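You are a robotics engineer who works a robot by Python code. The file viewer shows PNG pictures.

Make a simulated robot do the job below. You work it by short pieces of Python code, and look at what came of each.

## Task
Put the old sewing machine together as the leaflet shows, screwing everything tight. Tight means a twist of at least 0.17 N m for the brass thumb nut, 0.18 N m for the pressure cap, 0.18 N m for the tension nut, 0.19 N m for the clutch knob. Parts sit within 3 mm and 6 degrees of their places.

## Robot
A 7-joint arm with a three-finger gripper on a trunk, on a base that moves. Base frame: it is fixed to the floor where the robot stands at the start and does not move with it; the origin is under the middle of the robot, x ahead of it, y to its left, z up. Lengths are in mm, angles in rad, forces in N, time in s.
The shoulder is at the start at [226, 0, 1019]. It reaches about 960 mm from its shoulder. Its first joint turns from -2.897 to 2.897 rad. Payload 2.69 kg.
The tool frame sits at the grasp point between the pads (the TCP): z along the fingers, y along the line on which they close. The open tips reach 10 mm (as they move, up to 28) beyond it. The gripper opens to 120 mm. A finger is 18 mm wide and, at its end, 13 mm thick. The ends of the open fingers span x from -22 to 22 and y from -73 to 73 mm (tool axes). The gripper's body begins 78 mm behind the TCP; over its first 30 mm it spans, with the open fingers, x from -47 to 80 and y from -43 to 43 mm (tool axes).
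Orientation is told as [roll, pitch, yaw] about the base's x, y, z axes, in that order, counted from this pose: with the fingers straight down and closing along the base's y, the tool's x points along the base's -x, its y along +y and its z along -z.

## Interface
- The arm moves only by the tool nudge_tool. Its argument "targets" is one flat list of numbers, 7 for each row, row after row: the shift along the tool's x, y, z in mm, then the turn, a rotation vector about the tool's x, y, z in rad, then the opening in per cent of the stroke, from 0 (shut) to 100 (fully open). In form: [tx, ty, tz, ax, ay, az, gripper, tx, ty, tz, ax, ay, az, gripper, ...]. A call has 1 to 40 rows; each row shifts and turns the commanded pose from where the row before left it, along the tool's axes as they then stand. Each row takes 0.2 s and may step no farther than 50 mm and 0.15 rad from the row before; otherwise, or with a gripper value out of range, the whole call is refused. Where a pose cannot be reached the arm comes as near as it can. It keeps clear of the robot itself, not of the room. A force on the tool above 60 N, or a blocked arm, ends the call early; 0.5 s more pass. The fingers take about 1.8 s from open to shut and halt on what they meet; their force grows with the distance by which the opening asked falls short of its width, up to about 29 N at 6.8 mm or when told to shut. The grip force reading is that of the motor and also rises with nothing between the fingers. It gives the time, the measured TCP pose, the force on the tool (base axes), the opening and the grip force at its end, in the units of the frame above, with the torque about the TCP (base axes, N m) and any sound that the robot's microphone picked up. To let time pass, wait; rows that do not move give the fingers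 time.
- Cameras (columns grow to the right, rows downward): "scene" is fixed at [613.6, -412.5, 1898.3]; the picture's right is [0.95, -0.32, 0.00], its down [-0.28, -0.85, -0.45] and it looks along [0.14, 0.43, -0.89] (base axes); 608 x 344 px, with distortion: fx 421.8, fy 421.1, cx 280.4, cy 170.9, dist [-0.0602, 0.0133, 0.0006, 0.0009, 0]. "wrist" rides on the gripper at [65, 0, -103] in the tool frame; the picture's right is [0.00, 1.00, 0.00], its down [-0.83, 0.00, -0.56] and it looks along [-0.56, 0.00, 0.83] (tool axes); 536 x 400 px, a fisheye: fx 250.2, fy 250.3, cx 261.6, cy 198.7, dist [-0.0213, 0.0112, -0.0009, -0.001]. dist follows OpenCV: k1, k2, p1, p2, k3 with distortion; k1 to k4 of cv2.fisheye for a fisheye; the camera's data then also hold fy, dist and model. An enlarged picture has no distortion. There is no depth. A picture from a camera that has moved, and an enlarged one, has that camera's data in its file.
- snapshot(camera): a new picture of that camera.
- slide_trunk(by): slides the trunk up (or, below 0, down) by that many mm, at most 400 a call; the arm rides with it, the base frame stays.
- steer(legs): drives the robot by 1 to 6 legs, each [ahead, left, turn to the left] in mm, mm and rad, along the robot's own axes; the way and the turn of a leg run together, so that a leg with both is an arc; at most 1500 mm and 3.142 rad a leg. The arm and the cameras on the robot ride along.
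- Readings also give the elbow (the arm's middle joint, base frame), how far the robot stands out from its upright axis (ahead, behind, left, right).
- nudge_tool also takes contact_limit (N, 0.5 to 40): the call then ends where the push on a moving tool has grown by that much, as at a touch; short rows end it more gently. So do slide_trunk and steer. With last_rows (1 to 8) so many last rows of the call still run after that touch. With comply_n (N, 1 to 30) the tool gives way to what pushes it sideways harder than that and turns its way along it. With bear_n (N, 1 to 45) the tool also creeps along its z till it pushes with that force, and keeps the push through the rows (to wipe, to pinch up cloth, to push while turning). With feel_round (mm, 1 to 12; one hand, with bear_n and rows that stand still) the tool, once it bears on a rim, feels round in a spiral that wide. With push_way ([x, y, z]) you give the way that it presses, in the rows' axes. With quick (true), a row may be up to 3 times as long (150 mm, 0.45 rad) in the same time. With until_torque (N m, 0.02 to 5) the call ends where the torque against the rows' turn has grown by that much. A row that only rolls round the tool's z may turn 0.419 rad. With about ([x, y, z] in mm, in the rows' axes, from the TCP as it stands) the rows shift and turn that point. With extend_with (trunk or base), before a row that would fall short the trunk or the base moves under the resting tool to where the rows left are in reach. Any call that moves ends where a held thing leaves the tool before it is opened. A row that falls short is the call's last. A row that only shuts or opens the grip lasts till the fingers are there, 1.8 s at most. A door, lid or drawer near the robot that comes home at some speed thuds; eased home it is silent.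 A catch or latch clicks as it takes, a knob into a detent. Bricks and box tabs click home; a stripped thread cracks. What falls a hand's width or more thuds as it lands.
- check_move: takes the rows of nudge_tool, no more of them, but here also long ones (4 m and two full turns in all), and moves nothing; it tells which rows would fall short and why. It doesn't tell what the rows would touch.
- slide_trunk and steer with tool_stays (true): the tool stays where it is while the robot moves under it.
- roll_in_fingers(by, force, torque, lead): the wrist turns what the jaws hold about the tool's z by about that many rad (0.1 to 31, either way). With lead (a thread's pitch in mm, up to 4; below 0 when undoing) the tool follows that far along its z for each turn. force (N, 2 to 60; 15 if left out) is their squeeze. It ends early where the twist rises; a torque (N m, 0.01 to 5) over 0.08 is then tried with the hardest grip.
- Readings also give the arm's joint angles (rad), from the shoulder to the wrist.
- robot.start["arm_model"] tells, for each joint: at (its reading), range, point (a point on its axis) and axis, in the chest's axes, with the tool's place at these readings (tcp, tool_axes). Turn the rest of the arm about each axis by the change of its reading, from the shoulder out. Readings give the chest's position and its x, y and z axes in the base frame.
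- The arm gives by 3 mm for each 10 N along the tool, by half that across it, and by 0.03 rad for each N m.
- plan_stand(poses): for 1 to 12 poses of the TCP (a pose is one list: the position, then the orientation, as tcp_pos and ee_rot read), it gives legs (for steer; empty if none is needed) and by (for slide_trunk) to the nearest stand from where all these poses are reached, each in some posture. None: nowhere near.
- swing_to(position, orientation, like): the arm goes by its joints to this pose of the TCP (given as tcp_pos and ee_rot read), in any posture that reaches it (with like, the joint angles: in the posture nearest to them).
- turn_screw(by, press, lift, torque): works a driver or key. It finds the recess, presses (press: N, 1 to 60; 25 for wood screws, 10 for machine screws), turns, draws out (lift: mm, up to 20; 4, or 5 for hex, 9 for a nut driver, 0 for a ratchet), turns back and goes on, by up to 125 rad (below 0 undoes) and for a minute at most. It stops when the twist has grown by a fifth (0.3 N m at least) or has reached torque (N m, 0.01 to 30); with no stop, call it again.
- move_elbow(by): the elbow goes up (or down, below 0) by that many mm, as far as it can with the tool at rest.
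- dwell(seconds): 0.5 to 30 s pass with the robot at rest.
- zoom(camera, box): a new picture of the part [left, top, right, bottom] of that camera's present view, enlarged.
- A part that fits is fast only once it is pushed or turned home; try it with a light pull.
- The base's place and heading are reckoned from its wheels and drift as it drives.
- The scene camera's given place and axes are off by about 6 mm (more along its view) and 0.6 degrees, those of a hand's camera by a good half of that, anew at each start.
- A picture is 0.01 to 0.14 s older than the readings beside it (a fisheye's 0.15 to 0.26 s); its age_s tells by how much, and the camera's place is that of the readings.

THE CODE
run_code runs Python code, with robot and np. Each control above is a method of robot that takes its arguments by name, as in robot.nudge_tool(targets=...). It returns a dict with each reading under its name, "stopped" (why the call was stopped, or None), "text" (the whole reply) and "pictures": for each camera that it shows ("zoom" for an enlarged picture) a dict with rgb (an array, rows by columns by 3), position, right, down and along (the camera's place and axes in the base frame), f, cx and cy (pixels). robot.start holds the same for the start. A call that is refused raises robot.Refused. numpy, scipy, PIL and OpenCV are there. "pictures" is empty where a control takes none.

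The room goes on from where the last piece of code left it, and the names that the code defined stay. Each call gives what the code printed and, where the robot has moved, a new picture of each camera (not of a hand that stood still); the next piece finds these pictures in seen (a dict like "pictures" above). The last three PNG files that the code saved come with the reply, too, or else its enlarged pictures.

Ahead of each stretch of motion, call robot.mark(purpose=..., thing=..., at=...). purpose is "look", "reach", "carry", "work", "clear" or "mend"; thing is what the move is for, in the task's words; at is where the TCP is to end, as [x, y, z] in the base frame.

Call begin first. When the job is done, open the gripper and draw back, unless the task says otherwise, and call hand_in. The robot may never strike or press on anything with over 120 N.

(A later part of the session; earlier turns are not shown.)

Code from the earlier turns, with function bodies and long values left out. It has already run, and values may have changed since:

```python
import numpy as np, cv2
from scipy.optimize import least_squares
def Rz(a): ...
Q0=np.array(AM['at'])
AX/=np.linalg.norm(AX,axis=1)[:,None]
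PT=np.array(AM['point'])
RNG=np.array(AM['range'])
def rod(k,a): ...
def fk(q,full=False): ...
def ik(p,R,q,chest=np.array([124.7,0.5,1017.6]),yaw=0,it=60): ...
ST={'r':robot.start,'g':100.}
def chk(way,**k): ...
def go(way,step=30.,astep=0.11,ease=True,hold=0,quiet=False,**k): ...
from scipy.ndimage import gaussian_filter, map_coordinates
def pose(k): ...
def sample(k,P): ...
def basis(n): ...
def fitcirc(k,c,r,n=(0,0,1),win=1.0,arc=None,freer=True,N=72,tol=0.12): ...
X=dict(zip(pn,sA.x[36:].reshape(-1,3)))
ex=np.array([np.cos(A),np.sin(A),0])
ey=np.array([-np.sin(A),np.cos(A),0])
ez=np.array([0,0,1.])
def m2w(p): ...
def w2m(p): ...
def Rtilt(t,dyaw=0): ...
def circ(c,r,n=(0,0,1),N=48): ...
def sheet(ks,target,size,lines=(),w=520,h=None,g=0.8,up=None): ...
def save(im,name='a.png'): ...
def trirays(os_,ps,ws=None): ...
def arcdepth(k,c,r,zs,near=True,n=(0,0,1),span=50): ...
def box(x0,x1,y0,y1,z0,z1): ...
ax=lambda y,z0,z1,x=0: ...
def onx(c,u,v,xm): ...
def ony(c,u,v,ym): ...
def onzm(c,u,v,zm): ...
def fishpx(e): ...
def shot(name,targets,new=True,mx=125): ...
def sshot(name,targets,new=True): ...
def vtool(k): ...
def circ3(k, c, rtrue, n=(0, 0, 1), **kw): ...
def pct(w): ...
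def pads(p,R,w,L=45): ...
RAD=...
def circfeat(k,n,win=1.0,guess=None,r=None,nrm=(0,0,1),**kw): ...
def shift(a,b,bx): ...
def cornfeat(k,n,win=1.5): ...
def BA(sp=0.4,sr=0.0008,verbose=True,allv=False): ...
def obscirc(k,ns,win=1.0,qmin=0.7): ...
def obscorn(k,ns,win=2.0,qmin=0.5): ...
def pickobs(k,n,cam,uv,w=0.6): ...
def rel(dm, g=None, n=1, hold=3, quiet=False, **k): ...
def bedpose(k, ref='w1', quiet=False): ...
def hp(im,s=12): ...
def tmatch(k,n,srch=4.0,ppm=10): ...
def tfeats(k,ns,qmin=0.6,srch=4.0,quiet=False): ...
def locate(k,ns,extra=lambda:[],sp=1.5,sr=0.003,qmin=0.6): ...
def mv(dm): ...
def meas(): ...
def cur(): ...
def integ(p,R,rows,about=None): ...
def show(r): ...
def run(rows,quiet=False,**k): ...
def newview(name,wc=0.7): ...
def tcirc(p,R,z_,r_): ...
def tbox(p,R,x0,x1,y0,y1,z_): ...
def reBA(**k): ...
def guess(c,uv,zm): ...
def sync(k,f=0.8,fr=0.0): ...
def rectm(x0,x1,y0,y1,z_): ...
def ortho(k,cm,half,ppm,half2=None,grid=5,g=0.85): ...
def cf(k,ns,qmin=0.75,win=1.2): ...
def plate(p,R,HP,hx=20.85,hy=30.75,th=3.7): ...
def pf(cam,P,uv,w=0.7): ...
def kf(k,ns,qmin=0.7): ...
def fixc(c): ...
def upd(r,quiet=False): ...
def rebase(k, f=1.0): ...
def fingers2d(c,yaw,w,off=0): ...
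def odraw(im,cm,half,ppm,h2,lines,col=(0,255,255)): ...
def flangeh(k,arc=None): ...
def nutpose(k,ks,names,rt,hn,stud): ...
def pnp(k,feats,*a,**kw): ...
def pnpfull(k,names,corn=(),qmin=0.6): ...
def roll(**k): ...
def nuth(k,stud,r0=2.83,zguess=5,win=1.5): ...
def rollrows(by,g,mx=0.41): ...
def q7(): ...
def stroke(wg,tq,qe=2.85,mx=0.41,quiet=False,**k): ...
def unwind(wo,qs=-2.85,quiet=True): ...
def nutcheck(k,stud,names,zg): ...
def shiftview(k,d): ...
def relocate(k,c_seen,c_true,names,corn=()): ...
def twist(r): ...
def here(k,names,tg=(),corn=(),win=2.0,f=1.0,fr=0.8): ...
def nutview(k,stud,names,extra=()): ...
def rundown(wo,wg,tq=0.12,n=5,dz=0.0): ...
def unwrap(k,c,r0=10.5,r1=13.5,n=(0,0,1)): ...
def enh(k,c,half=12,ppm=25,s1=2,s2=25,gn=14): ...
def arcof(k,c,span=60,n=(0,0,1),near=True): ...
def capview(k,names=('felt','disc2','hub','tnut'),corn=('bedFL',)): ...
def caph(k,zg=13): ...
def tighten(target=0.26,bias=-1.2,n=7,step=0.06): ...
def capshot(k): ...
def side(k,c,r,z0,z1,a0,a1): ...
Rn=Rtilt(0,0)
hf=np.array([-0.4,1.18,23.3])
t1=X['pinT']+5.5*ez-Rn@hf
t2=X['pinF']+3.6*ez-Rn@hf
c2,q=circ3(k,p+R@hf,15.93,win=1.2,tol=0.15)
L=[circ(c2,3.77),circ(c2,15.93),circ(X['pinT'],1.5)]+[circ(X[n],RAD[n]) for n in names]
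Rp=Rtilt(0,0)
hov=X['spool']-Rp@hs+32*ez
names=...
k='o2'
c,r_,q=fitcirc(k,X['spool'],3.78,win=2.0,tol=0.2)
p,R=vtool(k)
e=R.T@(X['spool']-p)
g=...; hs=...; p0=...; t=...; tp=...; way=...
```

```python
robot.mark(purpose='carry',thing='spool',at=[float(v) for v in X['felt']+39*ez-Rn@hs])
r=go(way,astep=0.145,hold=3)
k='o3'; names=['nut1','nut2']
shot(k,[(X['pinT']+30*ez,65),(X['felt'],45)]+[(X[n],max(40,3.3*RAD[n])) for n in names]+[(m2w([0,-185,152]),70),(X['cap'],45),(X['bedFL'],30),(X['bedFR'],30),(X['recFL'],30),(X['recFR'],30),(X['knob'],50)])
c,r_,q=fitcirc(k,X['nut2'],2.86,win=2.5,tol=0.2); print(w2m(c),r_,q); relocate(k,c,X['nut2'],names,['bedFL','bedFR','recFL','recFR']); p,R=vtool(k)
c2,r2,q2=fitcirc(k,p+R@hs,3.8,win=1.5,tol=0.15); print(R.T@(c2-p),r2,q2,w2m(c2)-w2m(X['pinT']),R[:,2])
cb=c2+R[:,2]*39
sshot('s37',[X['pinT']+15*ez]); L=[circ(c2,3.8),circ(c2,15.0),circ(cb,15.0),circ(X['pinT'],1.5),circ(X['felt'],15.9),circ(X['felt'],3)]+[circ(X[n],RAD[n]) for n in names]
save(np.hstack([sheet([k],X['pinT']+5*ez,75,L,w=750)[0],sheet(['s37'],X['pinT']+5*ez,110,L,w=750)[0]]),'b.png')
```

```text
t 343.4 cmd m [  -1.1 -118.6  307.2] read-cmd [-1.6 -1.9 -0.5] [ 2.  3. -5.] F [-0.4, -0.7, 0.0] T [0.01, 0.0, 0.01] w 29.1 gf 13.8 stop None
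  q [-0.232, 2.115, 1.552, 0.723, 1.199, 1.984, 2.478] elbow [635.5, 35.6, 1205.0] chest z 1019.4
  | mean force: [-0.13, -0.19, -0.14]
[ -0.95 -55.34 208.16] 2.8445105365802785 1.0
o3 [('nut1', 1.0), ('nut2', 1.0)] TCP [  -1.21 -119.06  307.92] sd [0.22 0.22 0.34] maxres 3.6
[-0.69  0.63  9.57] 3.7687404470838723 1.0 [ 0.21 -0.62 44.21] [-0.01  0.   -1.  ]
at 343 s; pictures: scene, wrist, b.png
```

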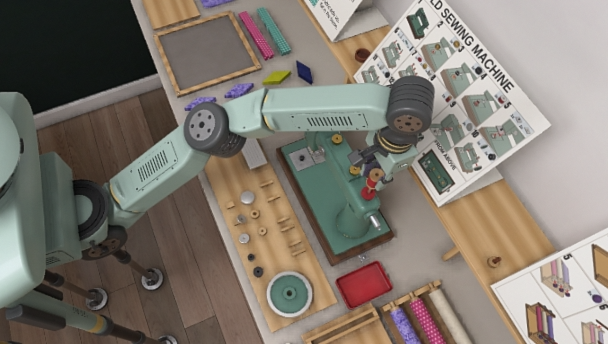

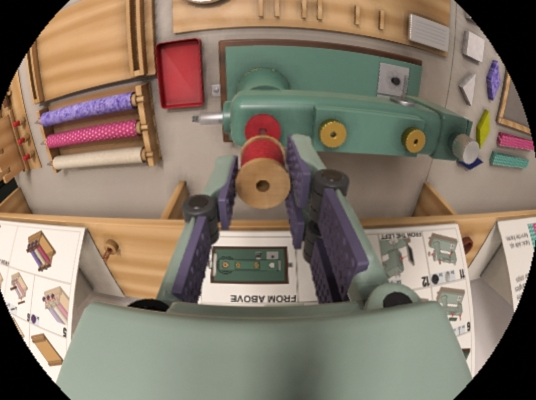

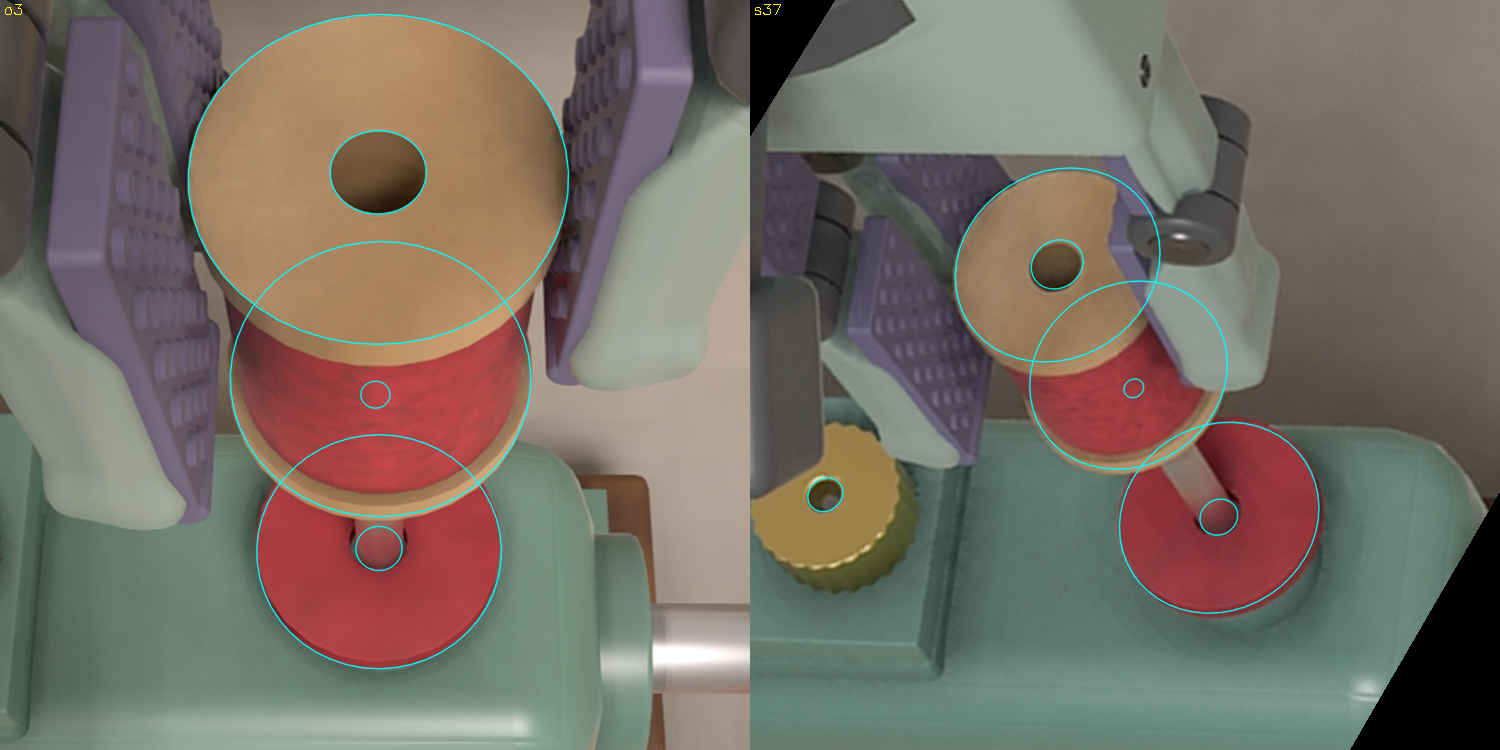

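```python
sync('o3',1,0.8); hs=np.array([-0.45,0.63,9.57])
t1=X['pinT']+41*ez-Rn@hs; t2=X['felt']+38.2*ez-Rn@hs
r=go([(t1,Rn,g,3.5),(t1-8*ez,Rn,g,4),(t2+5*ez,Rn,g,5),(t2,Rn,g,2.5)],ease=False,hold=3,contact_limit=4)
k='o4'; names=['nut1','nut2','pinT']
shot(k,[(X['felt']+25*ez,65)]+[(X[n],max(40,3.3*RAD[n])) for n in names]+[(m2w([0,-185,152]),70),(X['bedFL'],30),(X['bedFR'],30),(X['recFL'],30),(X['recFR'],30)])
c,r_,q=fitcirc(k,X['nut2'],2.86,win=2.5,tol=0.2); relocate(k,c,X['nut2'],names,['bedFL','bedFR','recFL','recFR']); p,R=vtool(k)
c2,q=circ3(k,p+R@hs,15.0,win=1.0,tol=0.15); print('in hand',R.T@(c2-p),q,w2m(c2)-w2m(X['felt']))
sshot('s38',[X['felt']+15*ez]); L=[circ(c2,3.77),circ(c2,15.0),circ(X['felt'],15.0),circ(X['pinT'],1.5)]+[circ(X[n],RAD[n]) for n in names]
save(np.hstack([sheet([k],X['felt']+20*ez,70,L,w=700)[0],sheet(['s38'],X['felt']+20*ez,90,L,w=700)[0]]),'a.png')
```

```text
sync [-0.13 -0.47  0.71] [ 1.4  5.6 -4.5]
t 347.0 cmd m [  -1.9 -118.9  253.2] read-cmd [0. 0. 0.] [0. 0. 0.] F [0.5, -0.8, 0.0] T [0.02, 0.0, 0.0] w 29.1 gf 13.9 stop stopped in row 15: the force on the tool changed by as much as was asked; the commanded pose now lies on the row's line, as far along as the tool got
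  q [-0.353, 2.053, 1.527, 0.963, 1.189, 1.866, 2.365] elbow [640.6, 75.5, 1187.6] chest z 1019.4
  | stopped in row 15: the force on the tool changed by as much as was asked; the commanded pose now lies on the row's line, as far along as the tool got
o4 [('nut1', 0.99), ('nut2', 1.0), ('pinT', 0.94)] TCP [  -1.47 -118.45  252.63] sd [0.14 0.09 0.21] maxres 3.5
in hand [-0.69  0.62  9.64] 0.9305555555555556 [ 0.04 -0.06 39.65]
at 347 s; pictures: scene, wrist, a.png
```

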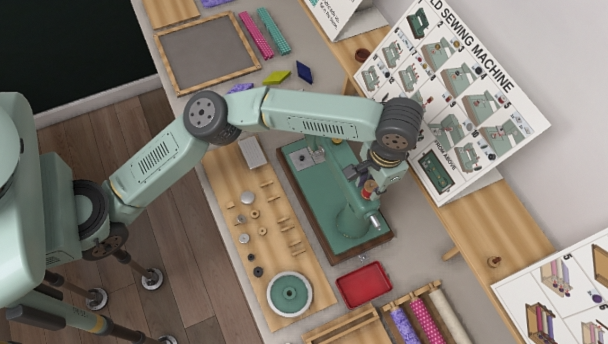

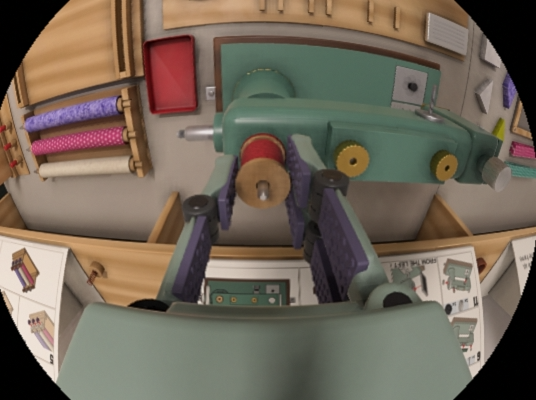

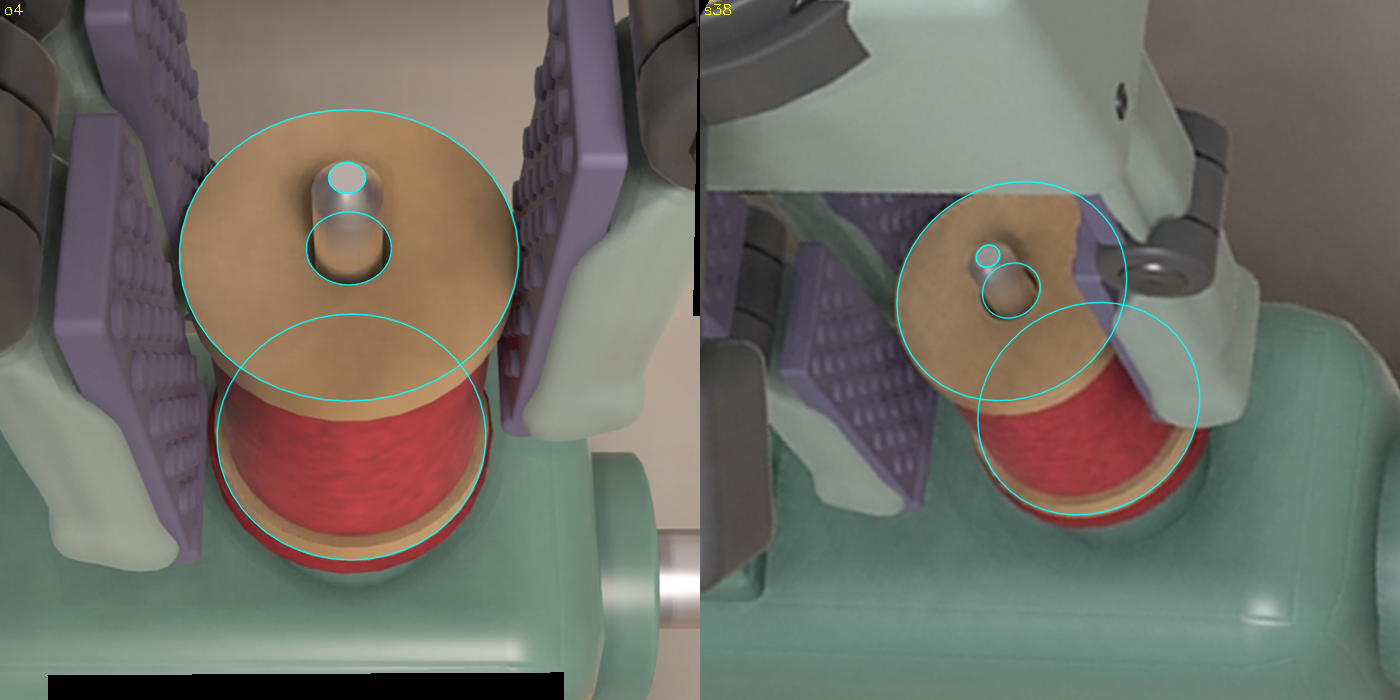

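```python
X['spool']=X['felt']+39.7*ez
shot('o4',[(X['tstud']+mv([15,0,0]),70)],new=False); sshot('s38',[X['tstud']+mv([15,0,0]),m2w([0,-178,152])],new=False)
def rodlines(k,a,b,r):
    o=pose(k)[0]; u=(b-a)/np.linalg.norm(b-a); n=np.cross(u,o-a); n/=np.linalg.norm(n); return [[a+r*n,b+r*n],[a-r*n,b-r*n]]
T=m2w([-62,45.1,152.8]); B=m2w([-30,45.1,152.8])
ims=[]
for k in ('e8','m3','o4','s38','t2','v2','cv2','e10'):
    L=rodlines(k,T,B,2.5)+[circ(T,2.5,ex),circ(B,15,ex)]
    ims.append(sheet([k],(T+B)/2+4*ex,58,L,w=420)[0])
save(np.vstack([np.hstack(ims[:4]),np.hstack(ims[4:])]),'b.png')
```

```text
at 347 s; pictures: b.png
```

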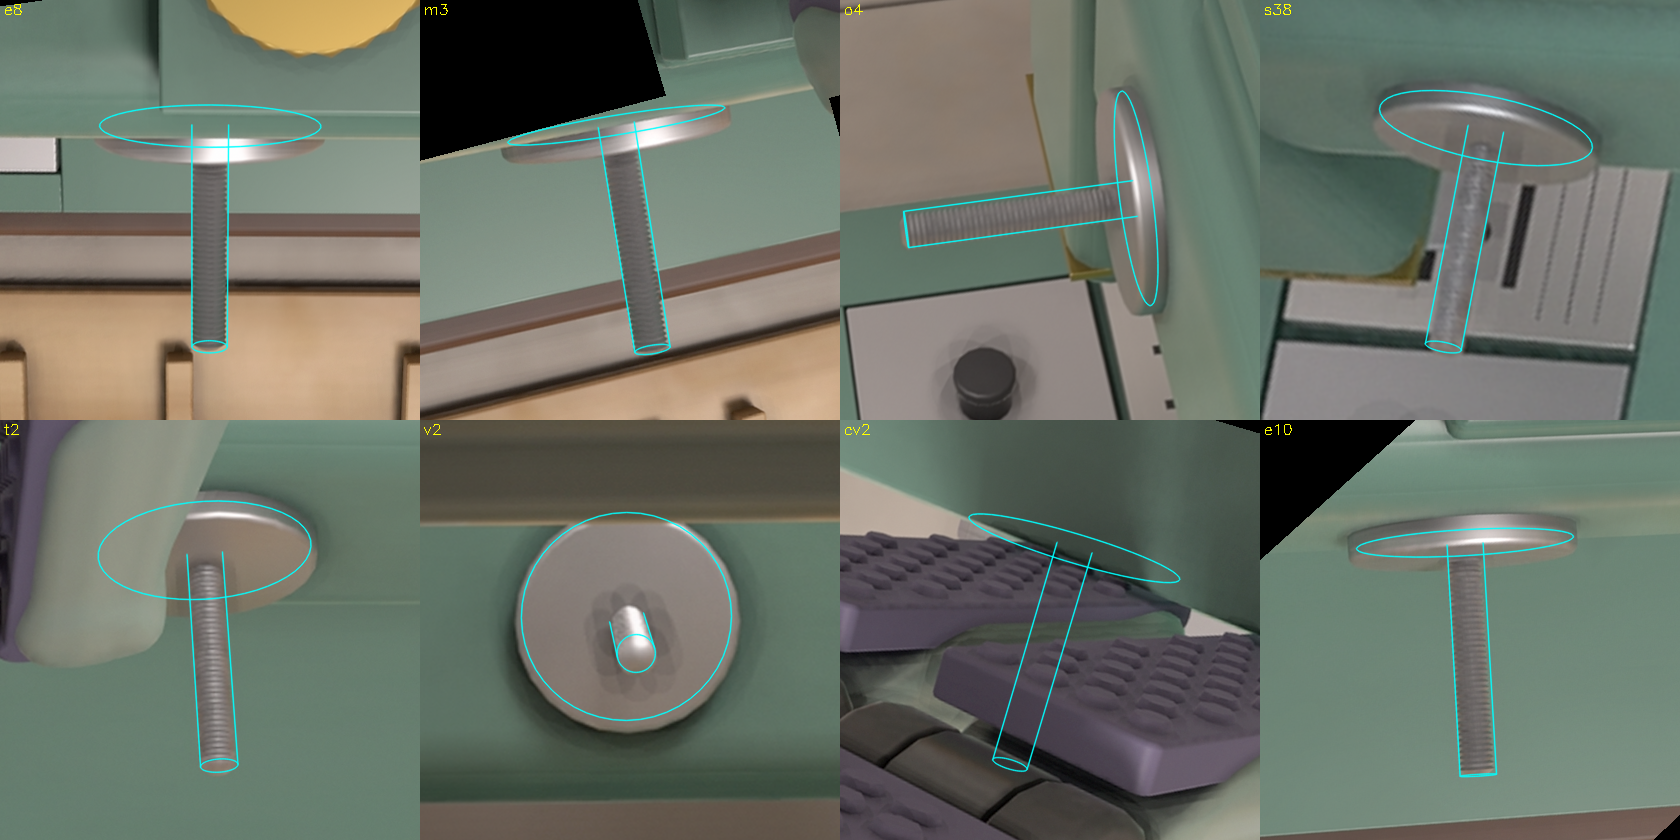

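```python
def shaftlines(k,x,z,ys,rs):
    L=[]
    for (y0,y1),r in zip(ys,rs):
        a=m2w([x,y0,z]); b=m2w([x,y1,z]); L+=rodlines(k,a,b,r)+[circ(a,r,ey),circ(b,r,ey)]
    return L
ims=[]
for k in ('f3','f4','o3','o4','s38','t1','t2','q3'):
    L=shaftlines(k,-0.9,152.8,[(-160,-186),(-186,-194)],[7,4])
    ims.append(sheet([k],m2w([0,-175,152.8]),70,L,w=420)[0])
save(np.vstack([np.hstack(ims[:4]),np.hstack(ims[4:])]),'a.png')
for k in ('f3','f4','o3','o4','s38','t1','t2','q3'): print(k,w2m(pose(k)[0]).round())
```

```text
f3 [ -72. -118.  393.]
f4 [ -69. -120.  332.]
o3 [ -69. -120.  415.]
o4 [ -71. -119.  359.]
s38 [-343. -384. 1070.]
t1 [-253.   91.  382.]
t2 [-149.   80.  381.]
q3 [   1. -181.  351.]
at 347 s; pictures: a.png
```

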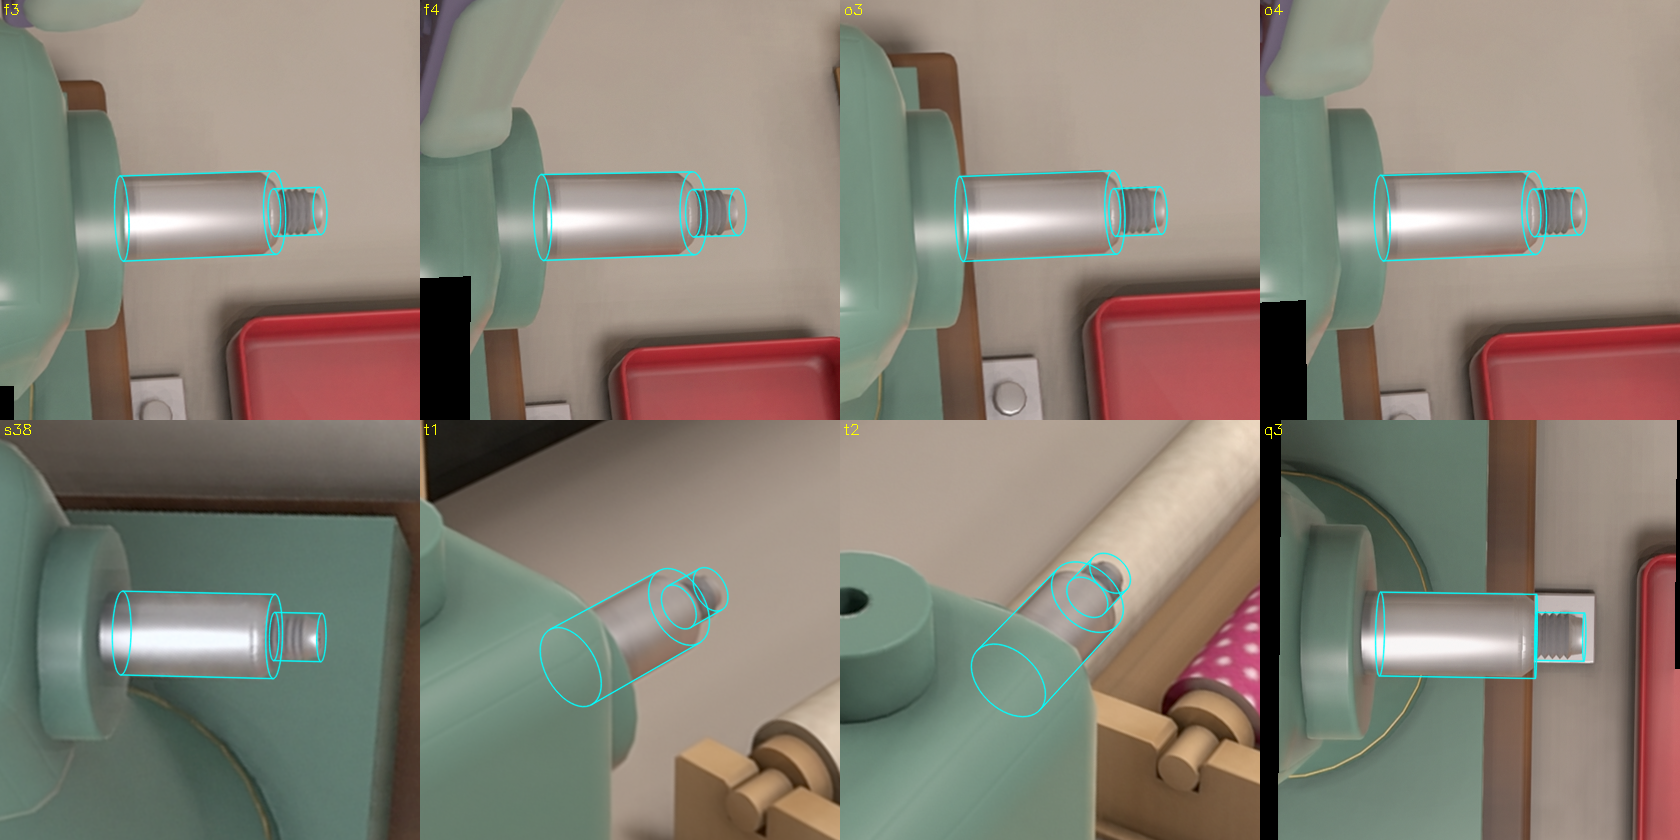

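```python
X['tstud']=m2w([-62.5,45.15,152.8]); X['tback']=m2w([-32.3,45.15,152.8]); X['shaftE']=m2w([-0.9,-186,152.6]); X['shaftT']=m2w([-0.9,-193.8,152.6]); X['collar']=m2w([-0.9,-157.5,152.6])
def fitdisc(ks,c,n,radii,it=3,win=1.2):
    c=np.array(c,float); n=np.array(n,float)
    for i in range(it):
        e1,e2,n=basis(n); obs=[]
        th=np.linspace(0,2*np.pi,60,endpoint=False); d=np.cos(th)[:,None]*e1+np.sin(th)[:,None]*e2
        for k in ks:
            o=pose(k)[0]
            for j,r in enumerate(radii):
                wn=win if i==0 else 0.6; rr=r+np.arange(-wn-0.3,wn+0.301,0.04)
                im=gaussian_filter(sample(k,c+d[:,None,:]*rr[None,:,None]),(0.5,2.0,0),mode='nearest'); g=np.linalg.norm(np.gradient(im,axis=1),axis=2); g[:,:7]=0; g[:,-7:]=0
                jj=g.argmax(1); ok=(jj>7)&(jj<len(rr)-8)&(g.max(1)>0.3)
                v=o-c; v=v-n*(v@n); v/=np.linalg.norm(v)
                ok&=((d@v)<0.15) if r>6 else ((d@v)>-0.3)
                for P in (c+d*rr[jj][:,None])[ok]: obs.append((o,P-o,j))
        O=np.array([a[0] for a in obs]); D=np.array([a[1] for a in obs]); J=np.array([a[2] for a in obs])
        def f(x):
            nn=n+x[3]*e1+x[4]*e2; nn=nn/np.linalg.norm(nn); cc=c+x[:3]; t=((cc-O)@nn)/(D@nn)
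            return np.linalg.norm(O+D*t[:,None]-cc,axis=1)-(np.array(radii)+x[5:])[J]
        s=least_squares(f,np.zeros(5+len(radii)),loss='soft_l1',f_scale=0.15); s=least_squares(f,s.x,loss='cauchy',f_scale=0.12)
        c=c+s.x[:3]; n=n+s.x[3]*e1+s.x[4]*e2; n/=np.linalg.norm(n); radii=list(np.array(radii)+s.x[5:])
    print('c',w2m(c),'n',np.array([n@ex,n@ey,n@ez]).round(3),'tilt %.1f'%np.degrees(np.arccos(abs(n[2]))),'r',np.round(radii,2),'inl %.2f'%np.mean(np.abs(s.fun)<0.2)); return c,n,radii
n0=np.sin(0.49)*ex+np.cos(0.49)*ez
c1,n1,rr1=fitdisc(['e1','e2','o1','m3','e8'],X['disc1'],n0,[14,2.83],win=1.5)
c2,n2,rr2=fitdisc(['e1','f1','f2','m3','e8'],X['disc2'],ez,[14,2.83])
L=[circ(c1,rr1[0],n1),circ(c1,rr1[1],n1),circ(c1-4*n1,rr1[0],n1),circ(c2,rr2[0]),circ(c2-4*ez,rr2[0])]
a=np.hstack([sheet([k],c1,50,L,w=400)[0] for k in ('e1','e2','o1','f2')]); b=np.hstack([sheet([k],c2,50,L,w=400)[0] for k in ('e1','e2','f1','f2')])
save(np.vstack([a,b]),'b.png')
```

```text
c [-265.87   31.02  -44.  ] n [ 0.54 -0.01  0.84] tilt 33.0 r [13.98  2.78] inl 0.92
c [-281.15  -24.94  -41.98] n [-0.01 -0.01  1.  ] tilt 0.8 r [13.79  2.9 ] inl 0.90
at 347 s; pictures: b.png
```

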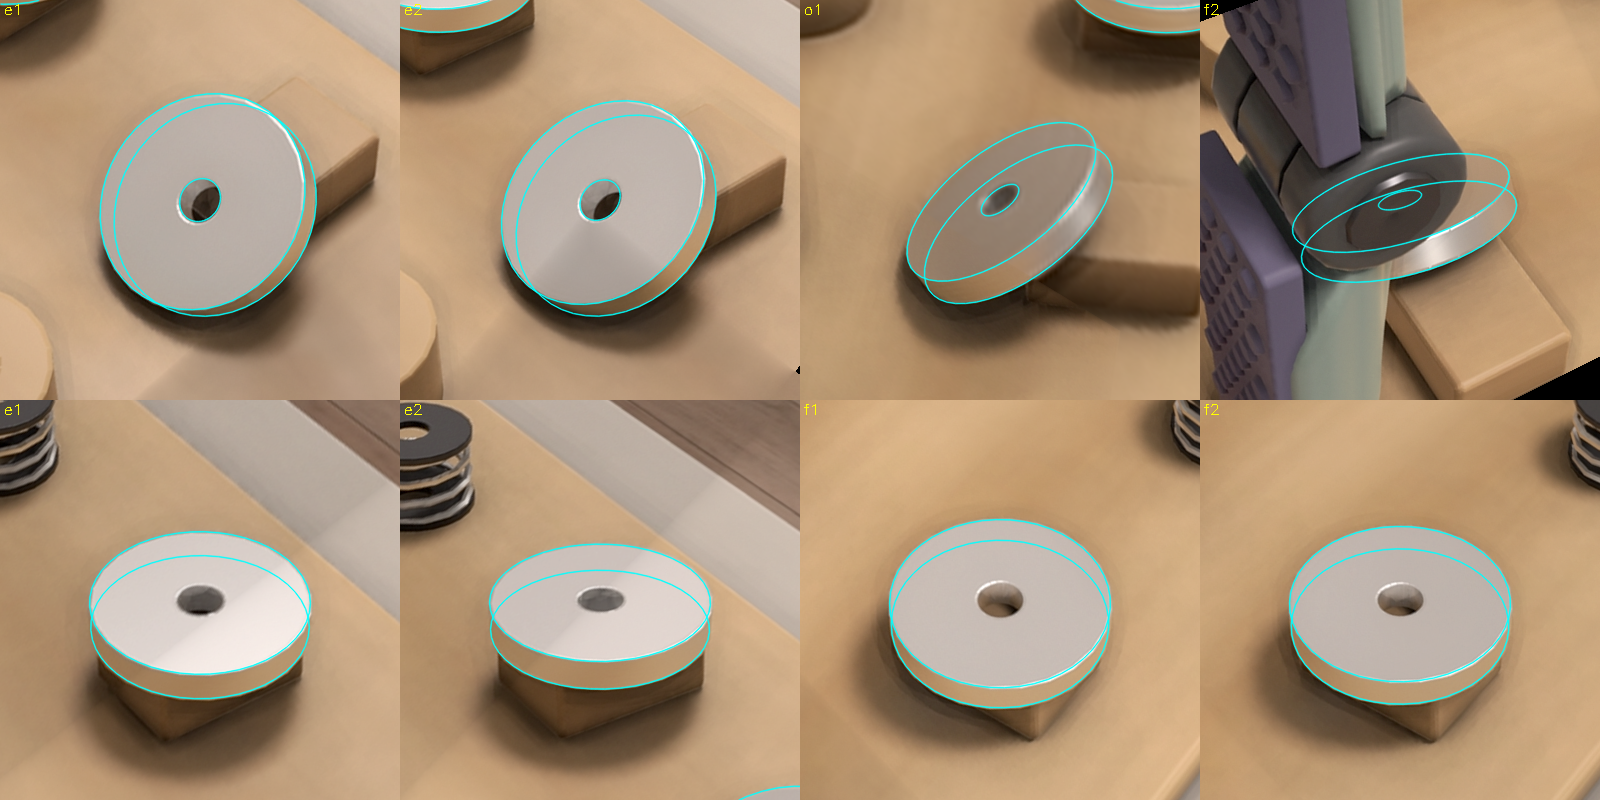

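```python
X['disc1']=c1; N1=n1
def RT(roll=0): return Rtilt(np.pi/2,0)@Rz(roll)
def RH(roll=0): return Rtilt(np.pi/2,np.pi/2)@Rz(roll)
def RF(roll=0): return Rtilt(np.pi/2,-np.pi/2)@Rz(roll)
print(np.array([[v@RT()[:,i] for v in (ex,ey,ez)] for i in range(3)]).round(2))
PO={'d2':(m2w([-281,-25,-17]),Rtilt(0,0)),'d1':(m2w([-262,31,-20]),Rtilt(-0.23,0)),'tn':(m2w([-281,-125,-20]),Rtilt(0,0)),'hub':(m2w([-230,-212,-8]),Rtilt(0,np.pi/2)),'kn':(m2w([-227,85,-20]),Rtilt(0,np.pi/2)),
 'T0':(m2w([-115,45,153]),RT()),'T1':(m2w([-58,45,153]),RT()),'H0':(m2w([-1,-260,153]),RH()),'H1':(m2w([-1,-204,153]),RH()),'fp':(m2w([-160,215,-12]),Rtilt(0,-np.pi/2)),'F0':(m2w([0,200,131]),RF()),'F1':(m2w([0,175,131]),RF())}
def elbows(p,R,chest,yaw=0,N=40):
    # all postures found from many seeds; free roll (q7 ignored)
    out=[]; rs=np.random.RandomState(0); old=RNG[6].copy(); RNG[6]=[-9,9]
    for i in range(N):
        q=RNG[:,0]+rs.rand(7)*(RNG[:,1]-RNG[:,0]); q[0]*=0.6; q[1]=1+1.1*rs.rand(); q[6]=0
        q,e,pts=ik(p,R,q,chest,yaw,it=40)
        if e<2e-3 and pts[3][2]>880 and abs(q[0])<2.0: out.append((np.minimum(q-RNG[:,0],RNG[:,1]-q)[[1,3,4,5]].min(),q,pts))
    RNG[6]=old; return out
for base in ((105,0),(174,-500),(150,-350)):
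    ch=np.array([base[0]+125,base[1],1018.])
    print('base',base)
    for n,(p,R) in PO.items():
        o=elbows(p,R,ch,N=24); s=''
        for side in (1,-1):
            for fl in (1,-1):
                oo=[a for a in o if a[1][2]*side>0 and a[1][5]*fl>0]
                if oo: a=max(oo,key=lambda a:a[0]); s+=' [%+d%+d m%.2f q%s el%s]'%(side,fl,a[0],np.round(a[1][:6],1).tolist(),a[2][3].round().astype(int).tolist()) if side>0 else ' [%+d%+d m%.2f]'%(side,fl,a[0])
        print(' ',n,s)
```

```text
[[-0.  0. -1.]
 [-0.  1.  0.]
 [ 1. -0. -0.]]
base (105, 0)
  d2  [+1+1 m0.13 q[-1.1, 2.0, 1.7, 2.4, 1.4, 1.2] el[519, 272, 1163]] [+1-1 m0.13 q[-1.1, 1.8, 1.6, 2.4, -1.7, -1.4] el[528, 296, 1085]] [-1+1 m0.13] [-1-1 m0.13]
  d1  [+1+1 m0.33 q[-1.2, 1.8, 1.6, 2.2, 1.3, 1.5] el[503, 311, 1081]] [+1-1 m0.28 q[-1.2, 1.5, 1.5, 2.2, -1.8, -1.7] el[505, 316, 1004]] [-1+1 m0.33] [-1-1 m0.14]
  tn  [+1+1 m0.20 q[-0.7, 1.4, 1.4, 2.3, 1.6, 1.8] el[619, 207, 953]] [+1-1 m0.25 q[-0.7, 1.9, 1.7, 2.3, -1.8, -1.3] el[608, 201, 1133]] [-1+1 m0.25] [-1-1 m0.17]
  hub  [+1+1 m0.47 q[-0.5, 1.7, 1.6, 2.0, 1.5, 1.5] el[664, 132, 1061]] [+1-1 m0.06 q[-0.4, 2.1, 1.9, 2.0, -2.0, -1.1] el[632, 96, 1192]] [-1+1 m0.31] [-1-1 m0.37]
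  kn  [+1+1 m0.28 q[-1.3, 1.7, 1.6, 2.3, 1.5, 1.5] el[446, 339, 1068]] [+1-1 m0.28 q[-1.3, 1.7, 1.6, 2.3, -1.6, -1.5] el[446, 341, 1050]] [-1+1 m0.28] [-1-1 m0.28]
  T0 
  T1  [+1-1 m0.08 q[-1.4, 1.2, 1.6, 2.5, 0.2, -1.2] el[434, 320, 885]] [-1-1 m0.08]
  H0 
  H1 
  fp  [+1+1 m0.17 q[-1.4, 1.4, 1.4, 2.0, 1.7, 1.8] el[418, 344, 952]] [+1-1 m0.24 q[-1.4, 1.4, 1.4, 2.0, -1.5, -1.8] el[414, 349, 976]] [-1+1 m0.40] [-1-1 m0.28]
  F0  [+1+1 m0.17 q[-1.0, 1.5, 1.7, 0.6, 0.0, 1.8] el[555, 281, 988]] [+1-1 m0.03 q[-1.0, 1.6, 2.0, 0.6, 2.8, -1.9] el[562, 278, 1016]]
  F1  [+1+1 m0.28 q[-1.0, 1.5, 1.7, 0.8, -0.0, 1.7] el[544, 291, 992]] [+1-1 m0.03 q[-1.0, 1.6, 2.0, 0.8, 2.8, -1.8] el[551, 286, 1026]]
base (174, -500)
  d2  [+1+1 m0.22 q[-1.9, 1.4, 1.4, 1.7, 1.7, 1.8] el[305, -155, 966]] [+1-1 m0.25 q[-1.9, 1.9, 1.8, 1.7, -1.9, -1.3] el[314, -167, 1131]] [-1+1 m0.40] [-1-1 m0.40]
  d1  [+1+1 m0.27 q[-1.7, 1.9, 2.0, 1.4, 1.2, 1.5] el[403, -153, 1120]] [+1-1 m0.38 q[-1.7, 1.8, 1.8, 1.4, -1.7, -1.6] el[389, -144, 1081]] [-1+1 m0.46] [-1-1 m0.39]
  tn  [+1+1 m0.19 q[-2.0, 1.4, 1.4, 2.0, 1.7, 1.8] el[300, -159, 950]] [+1-1 m0.13 q[-1.9, 2.0, 1.8, 2.0, -1.9, -1.2] el[317, -182, 1169]] [-1+1 m0.42] [-1-1 m0.40]
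  hub  [+1+1 m0.45 q[-1.8, 1.7, 1.6, 2.1, 1.5, 1.5] el[358, -143, 1062]] [+1-1 m0.33 q[-1.8, 1.5, 1.5, 2.1, -1.6, -1.7] el[361, -141, 1006]] [-1+1 m0.45] [-1-1 m0.35]
  kn  [+1+1 m0.40 q[-1.7, 1.6, 1.5, 1.2, 1.6, 1.6] el[389, -138, 1022]] [+1-1 m0.46 q[-1.7, 1.7, 1.7, 1.2, -1.8, -1.5] el[392, -141, 1062]] [-1+1 m0.48] [-1-1 m0.46]
  T0  [-1+1 m0.17] [-1-1 m0.13]
  T1  [+1+1 m0.47 q[-1.9, 1.7, 1.8, 1.5, -0.8, 0.4] el[316, -150, 1055]] [+1-1 m0.47 q[-1.9, 1.7, 1.8, 1.5, 2.4, -0.4] el[316, -150, 1055]] [-1+1 m0.22] [-1-1 m0.18]
  H0  [+1+1 m0.01 q[-0.5, 2.1, 2.5, 1.5, 1.9, 2.0] el[694, -374, 1185]] [-1+1 m0.33] [-1-1 m0.11]
  H1  [+1+1 m0.02 q[-0.6, 2.1, 2.4, 1.5, 2.1, 2.0] el[677, -328, 1174]] [-1+1 m0.36] [-1-1 m0.22]
  fp 
  F0 
  F1 
base (150, -350)
  d2  [+1+1 m0.27 q[-1.9, 1.4, 1.4, 2.1, 1.6, 1.7] el[287, -1, 978]] [+1-1 m0.12 q[-1.9, 1.3, 1.4, 2.1, -1.5, -1.9] el[298, -8, 930]] [-1+1 m0.42] [-1-1 m0.42]
  d1  [+1+1 m0.19 q[-1.7, 2.0, 1.9, 1.8, 1.2, 1.4] el[369, -13, 1150]] [+1-1 m0.14 q[-1.7, 1.5, 1.5, 1.8, -1.6, -1.9] el[348, 10, 1004]] [-1+1 m0.42] [-1-1 m0.24]
  tn  [+1+1 m0.22 q[-1.8, 1.6, 1.5, 2.3, 1.5, 1.5] el[322, 7, 1042]] [+1-1 m0.06 q[-1.8, 1.2, 1.4, 2.3, -1.5, -1.9] el[342, -8, 905]] [-1+1 m0.22] [-1-1 m0.22]
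  hub  [+1+1 m0.26 q[-1.5, 1.7, 1.5, 2.3, 1.5, 1.5] el[431, 4, 1067]] [+1-1 m0.26 q[-1.5, 1.7, 1.5, 2.3, -1.7, -1.5] el[432, 6, 1053]] [-1+1 m0.26] [-1-1 m0.26]
  kn  [+1+1 m0.24 q[-1.8, 1.9, 1.8, 1.7, 1.2, 1.3] el[346, -9, 1134]] [+1-1 m0.48 q[-1.8, 1.7, 1.6, 1.7, -1.7, -1.5] el[329, 7, 1049]] [-1+1 m0.49] [-1-1 m0.46]
  T0  [-1+1 m0.09]
  T1  [+1+1 m0.04 q[-2.0, 1.4, 1.6, 2.0, 2.8, 0.1] el[263, -11, 960]] [-1+1 m0.12]
  H0  [-1+1 m0.30] [-1-1 m0.09]
  H1  [-1+1 m0.30] [-1-1 m0.12]
  fp  [+1+1 m0.36 q[-1.5, 1.6, 1.5, 1.0, 1.6, 1.6] el[439, 6, 1017]] [+1-1 m0.45 q[-1.5, 1.7, 1.8, 1.0, -1.8, -1.5] el[441, 3, 1063]] [-1+1 m0.32] [-1-1 m0.47]
  F0 
  F1
at 347 s; pictures: none, as the robot has not moved
```

```python
np.set_printoptions(linewidth=200)
for i in range(7): print(i+1,np.round(PT[i],1),np.round(AX[i],2),round(Q0[i],2))
q=np.array(ST['r']['joint angles']); p,R,pts,axs=fk(q,True); print(pts.round(1)); print(axs.round(2)); print(p)
for qq in ([0,np.pi/2,0,0,0,0,0],[0,np.pi/2,0,1.0,0,0,0]):
    p,R,pts,axs=fk(np.array(qq),True); print(pts.round(1),axs.round(2),p.round(1),R.round(2))
```

```text
1 [100.   0. 100.] [ 0.  0. -1.] 0.37
2 [100.   0.   0.] [-0.36 -0.93  0.  ] 1.68
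3 [200.1 -38.9  11.7] [ 0.93 -0.36  0.11] 1.07
4 [ 420.7 -157.7   55.8] [-0.09 -0.48 -0.87] 1.88
5 [ 375.5 -253.4  113.4] [-0.63 -0.65  0.42] 1.29
6 [ 221.4 -412.9  217.2] [ 0.72 -0.69  0.  ] 2.01
7 [ 221.4 -412.9  147.2] [-0. -0. -1.] 0.8
[[ 100.     0.   100. ]
 [ 100.     0.     0. ]
 [ 189.8   33.1   50.1]
 [ 410.8   77.   168.3]
 [ 513.9   35.8  215.1]
 [ 695.7 -111.2  287.7]
 [ 696.2 -111.3  217.7]]
[[ 0.    0.   -1.  ]
 [ 0.35 -0.94  0.  ]
 [ 0.83  0.31  0.46]
 [ 0.45  0.12 -0.89]
 [ 0.74 -0.6   0.3 ]
 [ 0.63  0.78  0.  ]
 [ 0.01 -0.   -1.  ]]
[ 697.28 -111.58   52.33]
[[100.    0.  100. ]
 [100.    0.    0. ]
 [208.   -0.    0. ]
 [460.   -0.   35.2]
 [575.2  -0.   -0.1]
 [820.1   0.   -0.1]
 [890.1   0.   -0.1]] [[ 0.  0. -1.]
 [ 0. -1.  0.]
 [ 1.  0. -0.]
 [ 0. -1. -0.]
 [ 1.  0. -0.]
 [ 0. -1. -0.]
 [ 1.  0. -0.]] [1055.5    0.    -0.1] [[-0. -0.  1.]
 [ 0.  1.  0.]
 [-1.  0. -0.]]
[[100.    0.  100. ]
 [100.    0.    0. ]
 [208.   -0.    0. ]
 [460.   -0.   35.2]
 [552.   -0.  113.1]
 [684.3   0.  319.1]
 [722.1   0.  378. ]] [[ 0.    0.   -1.  ]
 [ 0.   -1.    0.  ]
 [ 1.    0.   -0.  ]
 [ 0.   -1.   -0.  ]
 [ 0.54 -0.    0.84]
 [ 0.   -1.   -0.  ]
 [ 0.54 -0.    0.84]] [811.4  -0.  517.2] [[ 0.84 -0.    0.54]
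 [ 0.    1.   -0.  ]
 [-0.54  0.    0.84]]
at 347 s; pictures: none, as the robot has not moved
```

```python
def Rx(a): return rod(np.array([1.,0,0]),a)
def aik(p,R,base,cz=1018.,psis=np.radians(np.arange(-180,180,3.))):
    # closed form; returns q (n,2,7) for both wrist flips, elbow points
    x,y=base[:2]; h=base[2] if len(base)>2 else 0.; Rb=Rz(h); S=np.array([x,y,cz])+Rb@[225.5,0,0]
    W=Rb.T@(np.array(p)-235.4*R[:,2]-S); Rt=Rb.T@R; d=np.linalg.norm(W)
    q4s=np.linspace(0.2,2.9,400); wl=np.stack([360+360.1*np.cos(q4s)+35.3*np.sin(q4s),35.2+360.1*np.sin(q4s)-35.3*np.cos(q4s)],1); ds=np.linalg.norm(wl,axis=1)
    if d>ds[0] or d<ds[-1]: return None
    q4=np.interp(-d,-ds,q4s); a=np.arctan2(35.2+360.1*np.sin(q4)-35.3*np.cos(q4),360+360.1*np.cos(q4)+35.3*np.sin(q4))
    u=W/d; l=np.cross([0,0,1.],u); l/=np.linalg.norm(l); up=np.cross(u,l)
    e=np.cos(psis)[:,None]*(-up)+np.sin(psis)[:,None]*l      # elbow side; psi 0 down, +90 left
    xa=np.cos(a)*u+np.sin(a)*e; za=np.sin(a)*u-np.cos(a)*e; ya=np.cross(za,xa)
    q2=np.arccos(-xa[:,2]); q1=-np.arctan2(xa[:,1],xa[:,0])
    y0=np.stack([np.sin(q1),np.cos(q1),0*q1],1); z0=np.cross(xa,y0); q3=np.arctan2((ya*z0).sum(1),(ya*y0).sum(1))
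    xf=np.cos(q4)*xa+np.sin(q4)*za; zf=-np.sin(q4)*xa+np.cos(q4)*za; t=Rt[:,2]
    c6=xf@t; ty=ya@t; tz=zf@t; out=[]
    for fl in (1,-1):
        q6=fl*np.arccos(np.clip(c6,-1,1)); q5=np.arctan2(-fl*ty,fl*tz); y5=np.cos(q5)[:,None]*ya+np.sin(q5)[:,None]*zf; z6=np.cross(t,y5)
        q7_=np.arctan2(z6@Rt[:,1],y5@Rt[:,1]); out.append(np.stack([q1,q2,q3,q4+0*q1,q5,q6,q7_],1))
    return np.stack(out,1),(360*xa+35.2*za)@Rb.T+S,psis
o=aik(*meas(),(104,-0.8),1019.4); i=np.abs(o[0][:,0,2]-ST['r']['joint angles'][2]).argmin(); print(o[0][i].round(2),o[1][i],np.degrees(o[2][i])); print(ST['r']['joint angles'])
def marg(p,R,base,side,cz=1018.,flip=None,q1max=1.9,full=False):
    o=aik(p,R,base,cz)
    if o is None: return (-1,None,None,None) if full else -1
    Q,E,ps=o; m=np.minimum(Q-RNG[:,0],RNG[:,1]-Q); m[...,0]=q1max-np.abs(Q[...,0])+0.2; m[...,3]=np.minimum(m[...,3],Q[...,3]-0.35); m=m[...,:6].min(2)
    Em=w2m(E); low=np.where(Em[:,0]>-420,Em[:,2]-40,500)/300; m=np.minimum(m,low[:,None]); m[ps*side<0]=-1
    if flip: m[:,0 if flip<0 else 1]=-1
    i,j=np.unravel_index(m.argmax(),m.shape); return (m[i,j],Q[i,j],E[i],np.degrees(ps[i])) if full else m[i,j]
def table(names,side,xs,ys,h=0,cz=1018.,flip=None):
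    print(names,'side',side,'heading',h,'flip',flip); print('y\\x  '+' '.join('%5d'%x for x in xs))
    for y in ys: print('%5d'%y,' '.join('%5.2f'%min(marg(*PO[n],(x,y,h),side,cz,flip) for n in names) for x in xs))
xs=range(-100,301,50); ys=range(200,-801,-100)
table(['T0','T1','d1','d2','tn'],1,xs,ys); table(['H0','H1','hub'],1,xs,range(-400,-801,-50)); table(['kn'],1,xs,range(-400,-801,-50))
```

```text
[[-0.35  2.06  1.54  0.95  1.18  1.87  2.38]
 [-0.35  2.06  1.54  0.95 -1.96 -1.87 -0.77]] [ 640.31   74.08 1188.6 ] 102.0
[-0.353, 2.053, 1.527, 0.963, 1.189, 1.866, 2.365]
['T0', 'T1', 'd1', 'd2', 'tn'] side 1 heading 0 flip None
y\x   -100   -50     0    50   100   150   200   250   300
  200  0.43  0.45  0.36  0.22  0.10 -0.02 -0.11 -0.19 -0.24
  100  0.42  0.41  0.25  0.10 -0.04 -0.18 -0.30 -1.00 -1.00
    0  0.41  0.38  0.22  0.07 -0.08 -0.22 -1.00 -1.00 -1.00
 -100  0.40  0.39  0.28  0.14 -0.00 -0.13 -0.24 -1.00 -1.00
 -200  0.39  0.39  0.39  0.29  0.17  0.03 -0.12 -0.25 -1.00
 -300  0.38  0.38  0.37  0.39  0.27  0.14  0.01 -0.11 -0.21
 -400  0.10  0.38  0.38  0.38  0.31  0.19  0.07 -0.05 -0.18
 -500 -1.00 -1.00  0.25  0.39  0.34  0.22  0.10 -0.02 -0.13
 -600 -1.00 -1.00 -1.00 -1.00 -1.00  0.26  0.16  0.06 -0.03
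 -700 -1.00 -1.00 -1.00 -1.00 -1.00 -1.00 -1.00 -1.00 -1.00
 -800 -1.00 -1.00 -1.00 -1.00 -1.00 -1.00 -1.00 -1.00 -1.00
['H0', 'H1', 'hub'] side 1 heading 0 flip None
y\x   -100   -50     0    50   100   150   200   250   300
 -400 -1.00 -1.00 -1.00  0.11 -0.02 -0.04 -0.05 -0.11 -0.14
 -450 -1.00 -1.00 -1.00  0.13  0.01 -0.01 -0.04 -0.09 -0.13
 -500 -1.00 -1.00 -1.00  0.15  0.06  0.04 -0.02 -0.06 -0.12
 -550 -1.00 -1.00 -1.00  0.18  0.11  0.09  0.01 -0.03 -0.08
 -600 -1.00 -1.00 -1.00  0.24  0.16  0.12  0.05  0.01 -0.04
 -650 -1.00 -1.00 -1.00  0.07  0.22  0.17  0.11  0.06  0.01
 -700 -1.00 -1.00 -1.00 -1.00  0.29  0.24  0.17  0.11  0.07
 -750 -1.00 -1.00 -1.00 -1.00  0.22  0.31  0.24  0.18  0.15
 -800 -1.00 -1.00 -1.00 -1.00 -1.00  0.40  0.32  0.26  0.22
['kn'] side 1 heading 0 flip None
y\x   -100   -50     0    50   100   150   200   250   300
 -400 -1.00  0.42  0.49  0.48  0.47  0.35  0.24  0.14  0.05
 -450 -1.00 -1.00  0.42  0.49  0.48  0.40  0.30  0.20  0.11
 -500 -1.00 -1.00 -1.00  0.33  0.49  0.48  0.36  0.26  0.18
 -550 -1.00 -1.00 -1.00 -1.00  0.12  0.43  0.46  0.35  0.27
 -600 -1.00 -1.00 -1.00 -1.00 -1.00 -1.00  0.08  0.33  0.39
 -650 -1.00 -1.00 -1.00 -1.00 -1.00 -1.00 -1.00 -1.00 -1.00
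 -700 -1.00 -1.00 -1.00 -1.00 -1.00 -1.00 -1.00 -1.00 -1.00
 -750 -1.00 -1.00 -1.00 -1.00 -1.00 -1.00 -1.00 -1.00 -1.00
 -800 -1.00 -1.00 -1.00 -1.00 -1.00 -1.00 -1.00 -1.00 -1.00
at 347 s; pictures: none, as the robot has not moved
```

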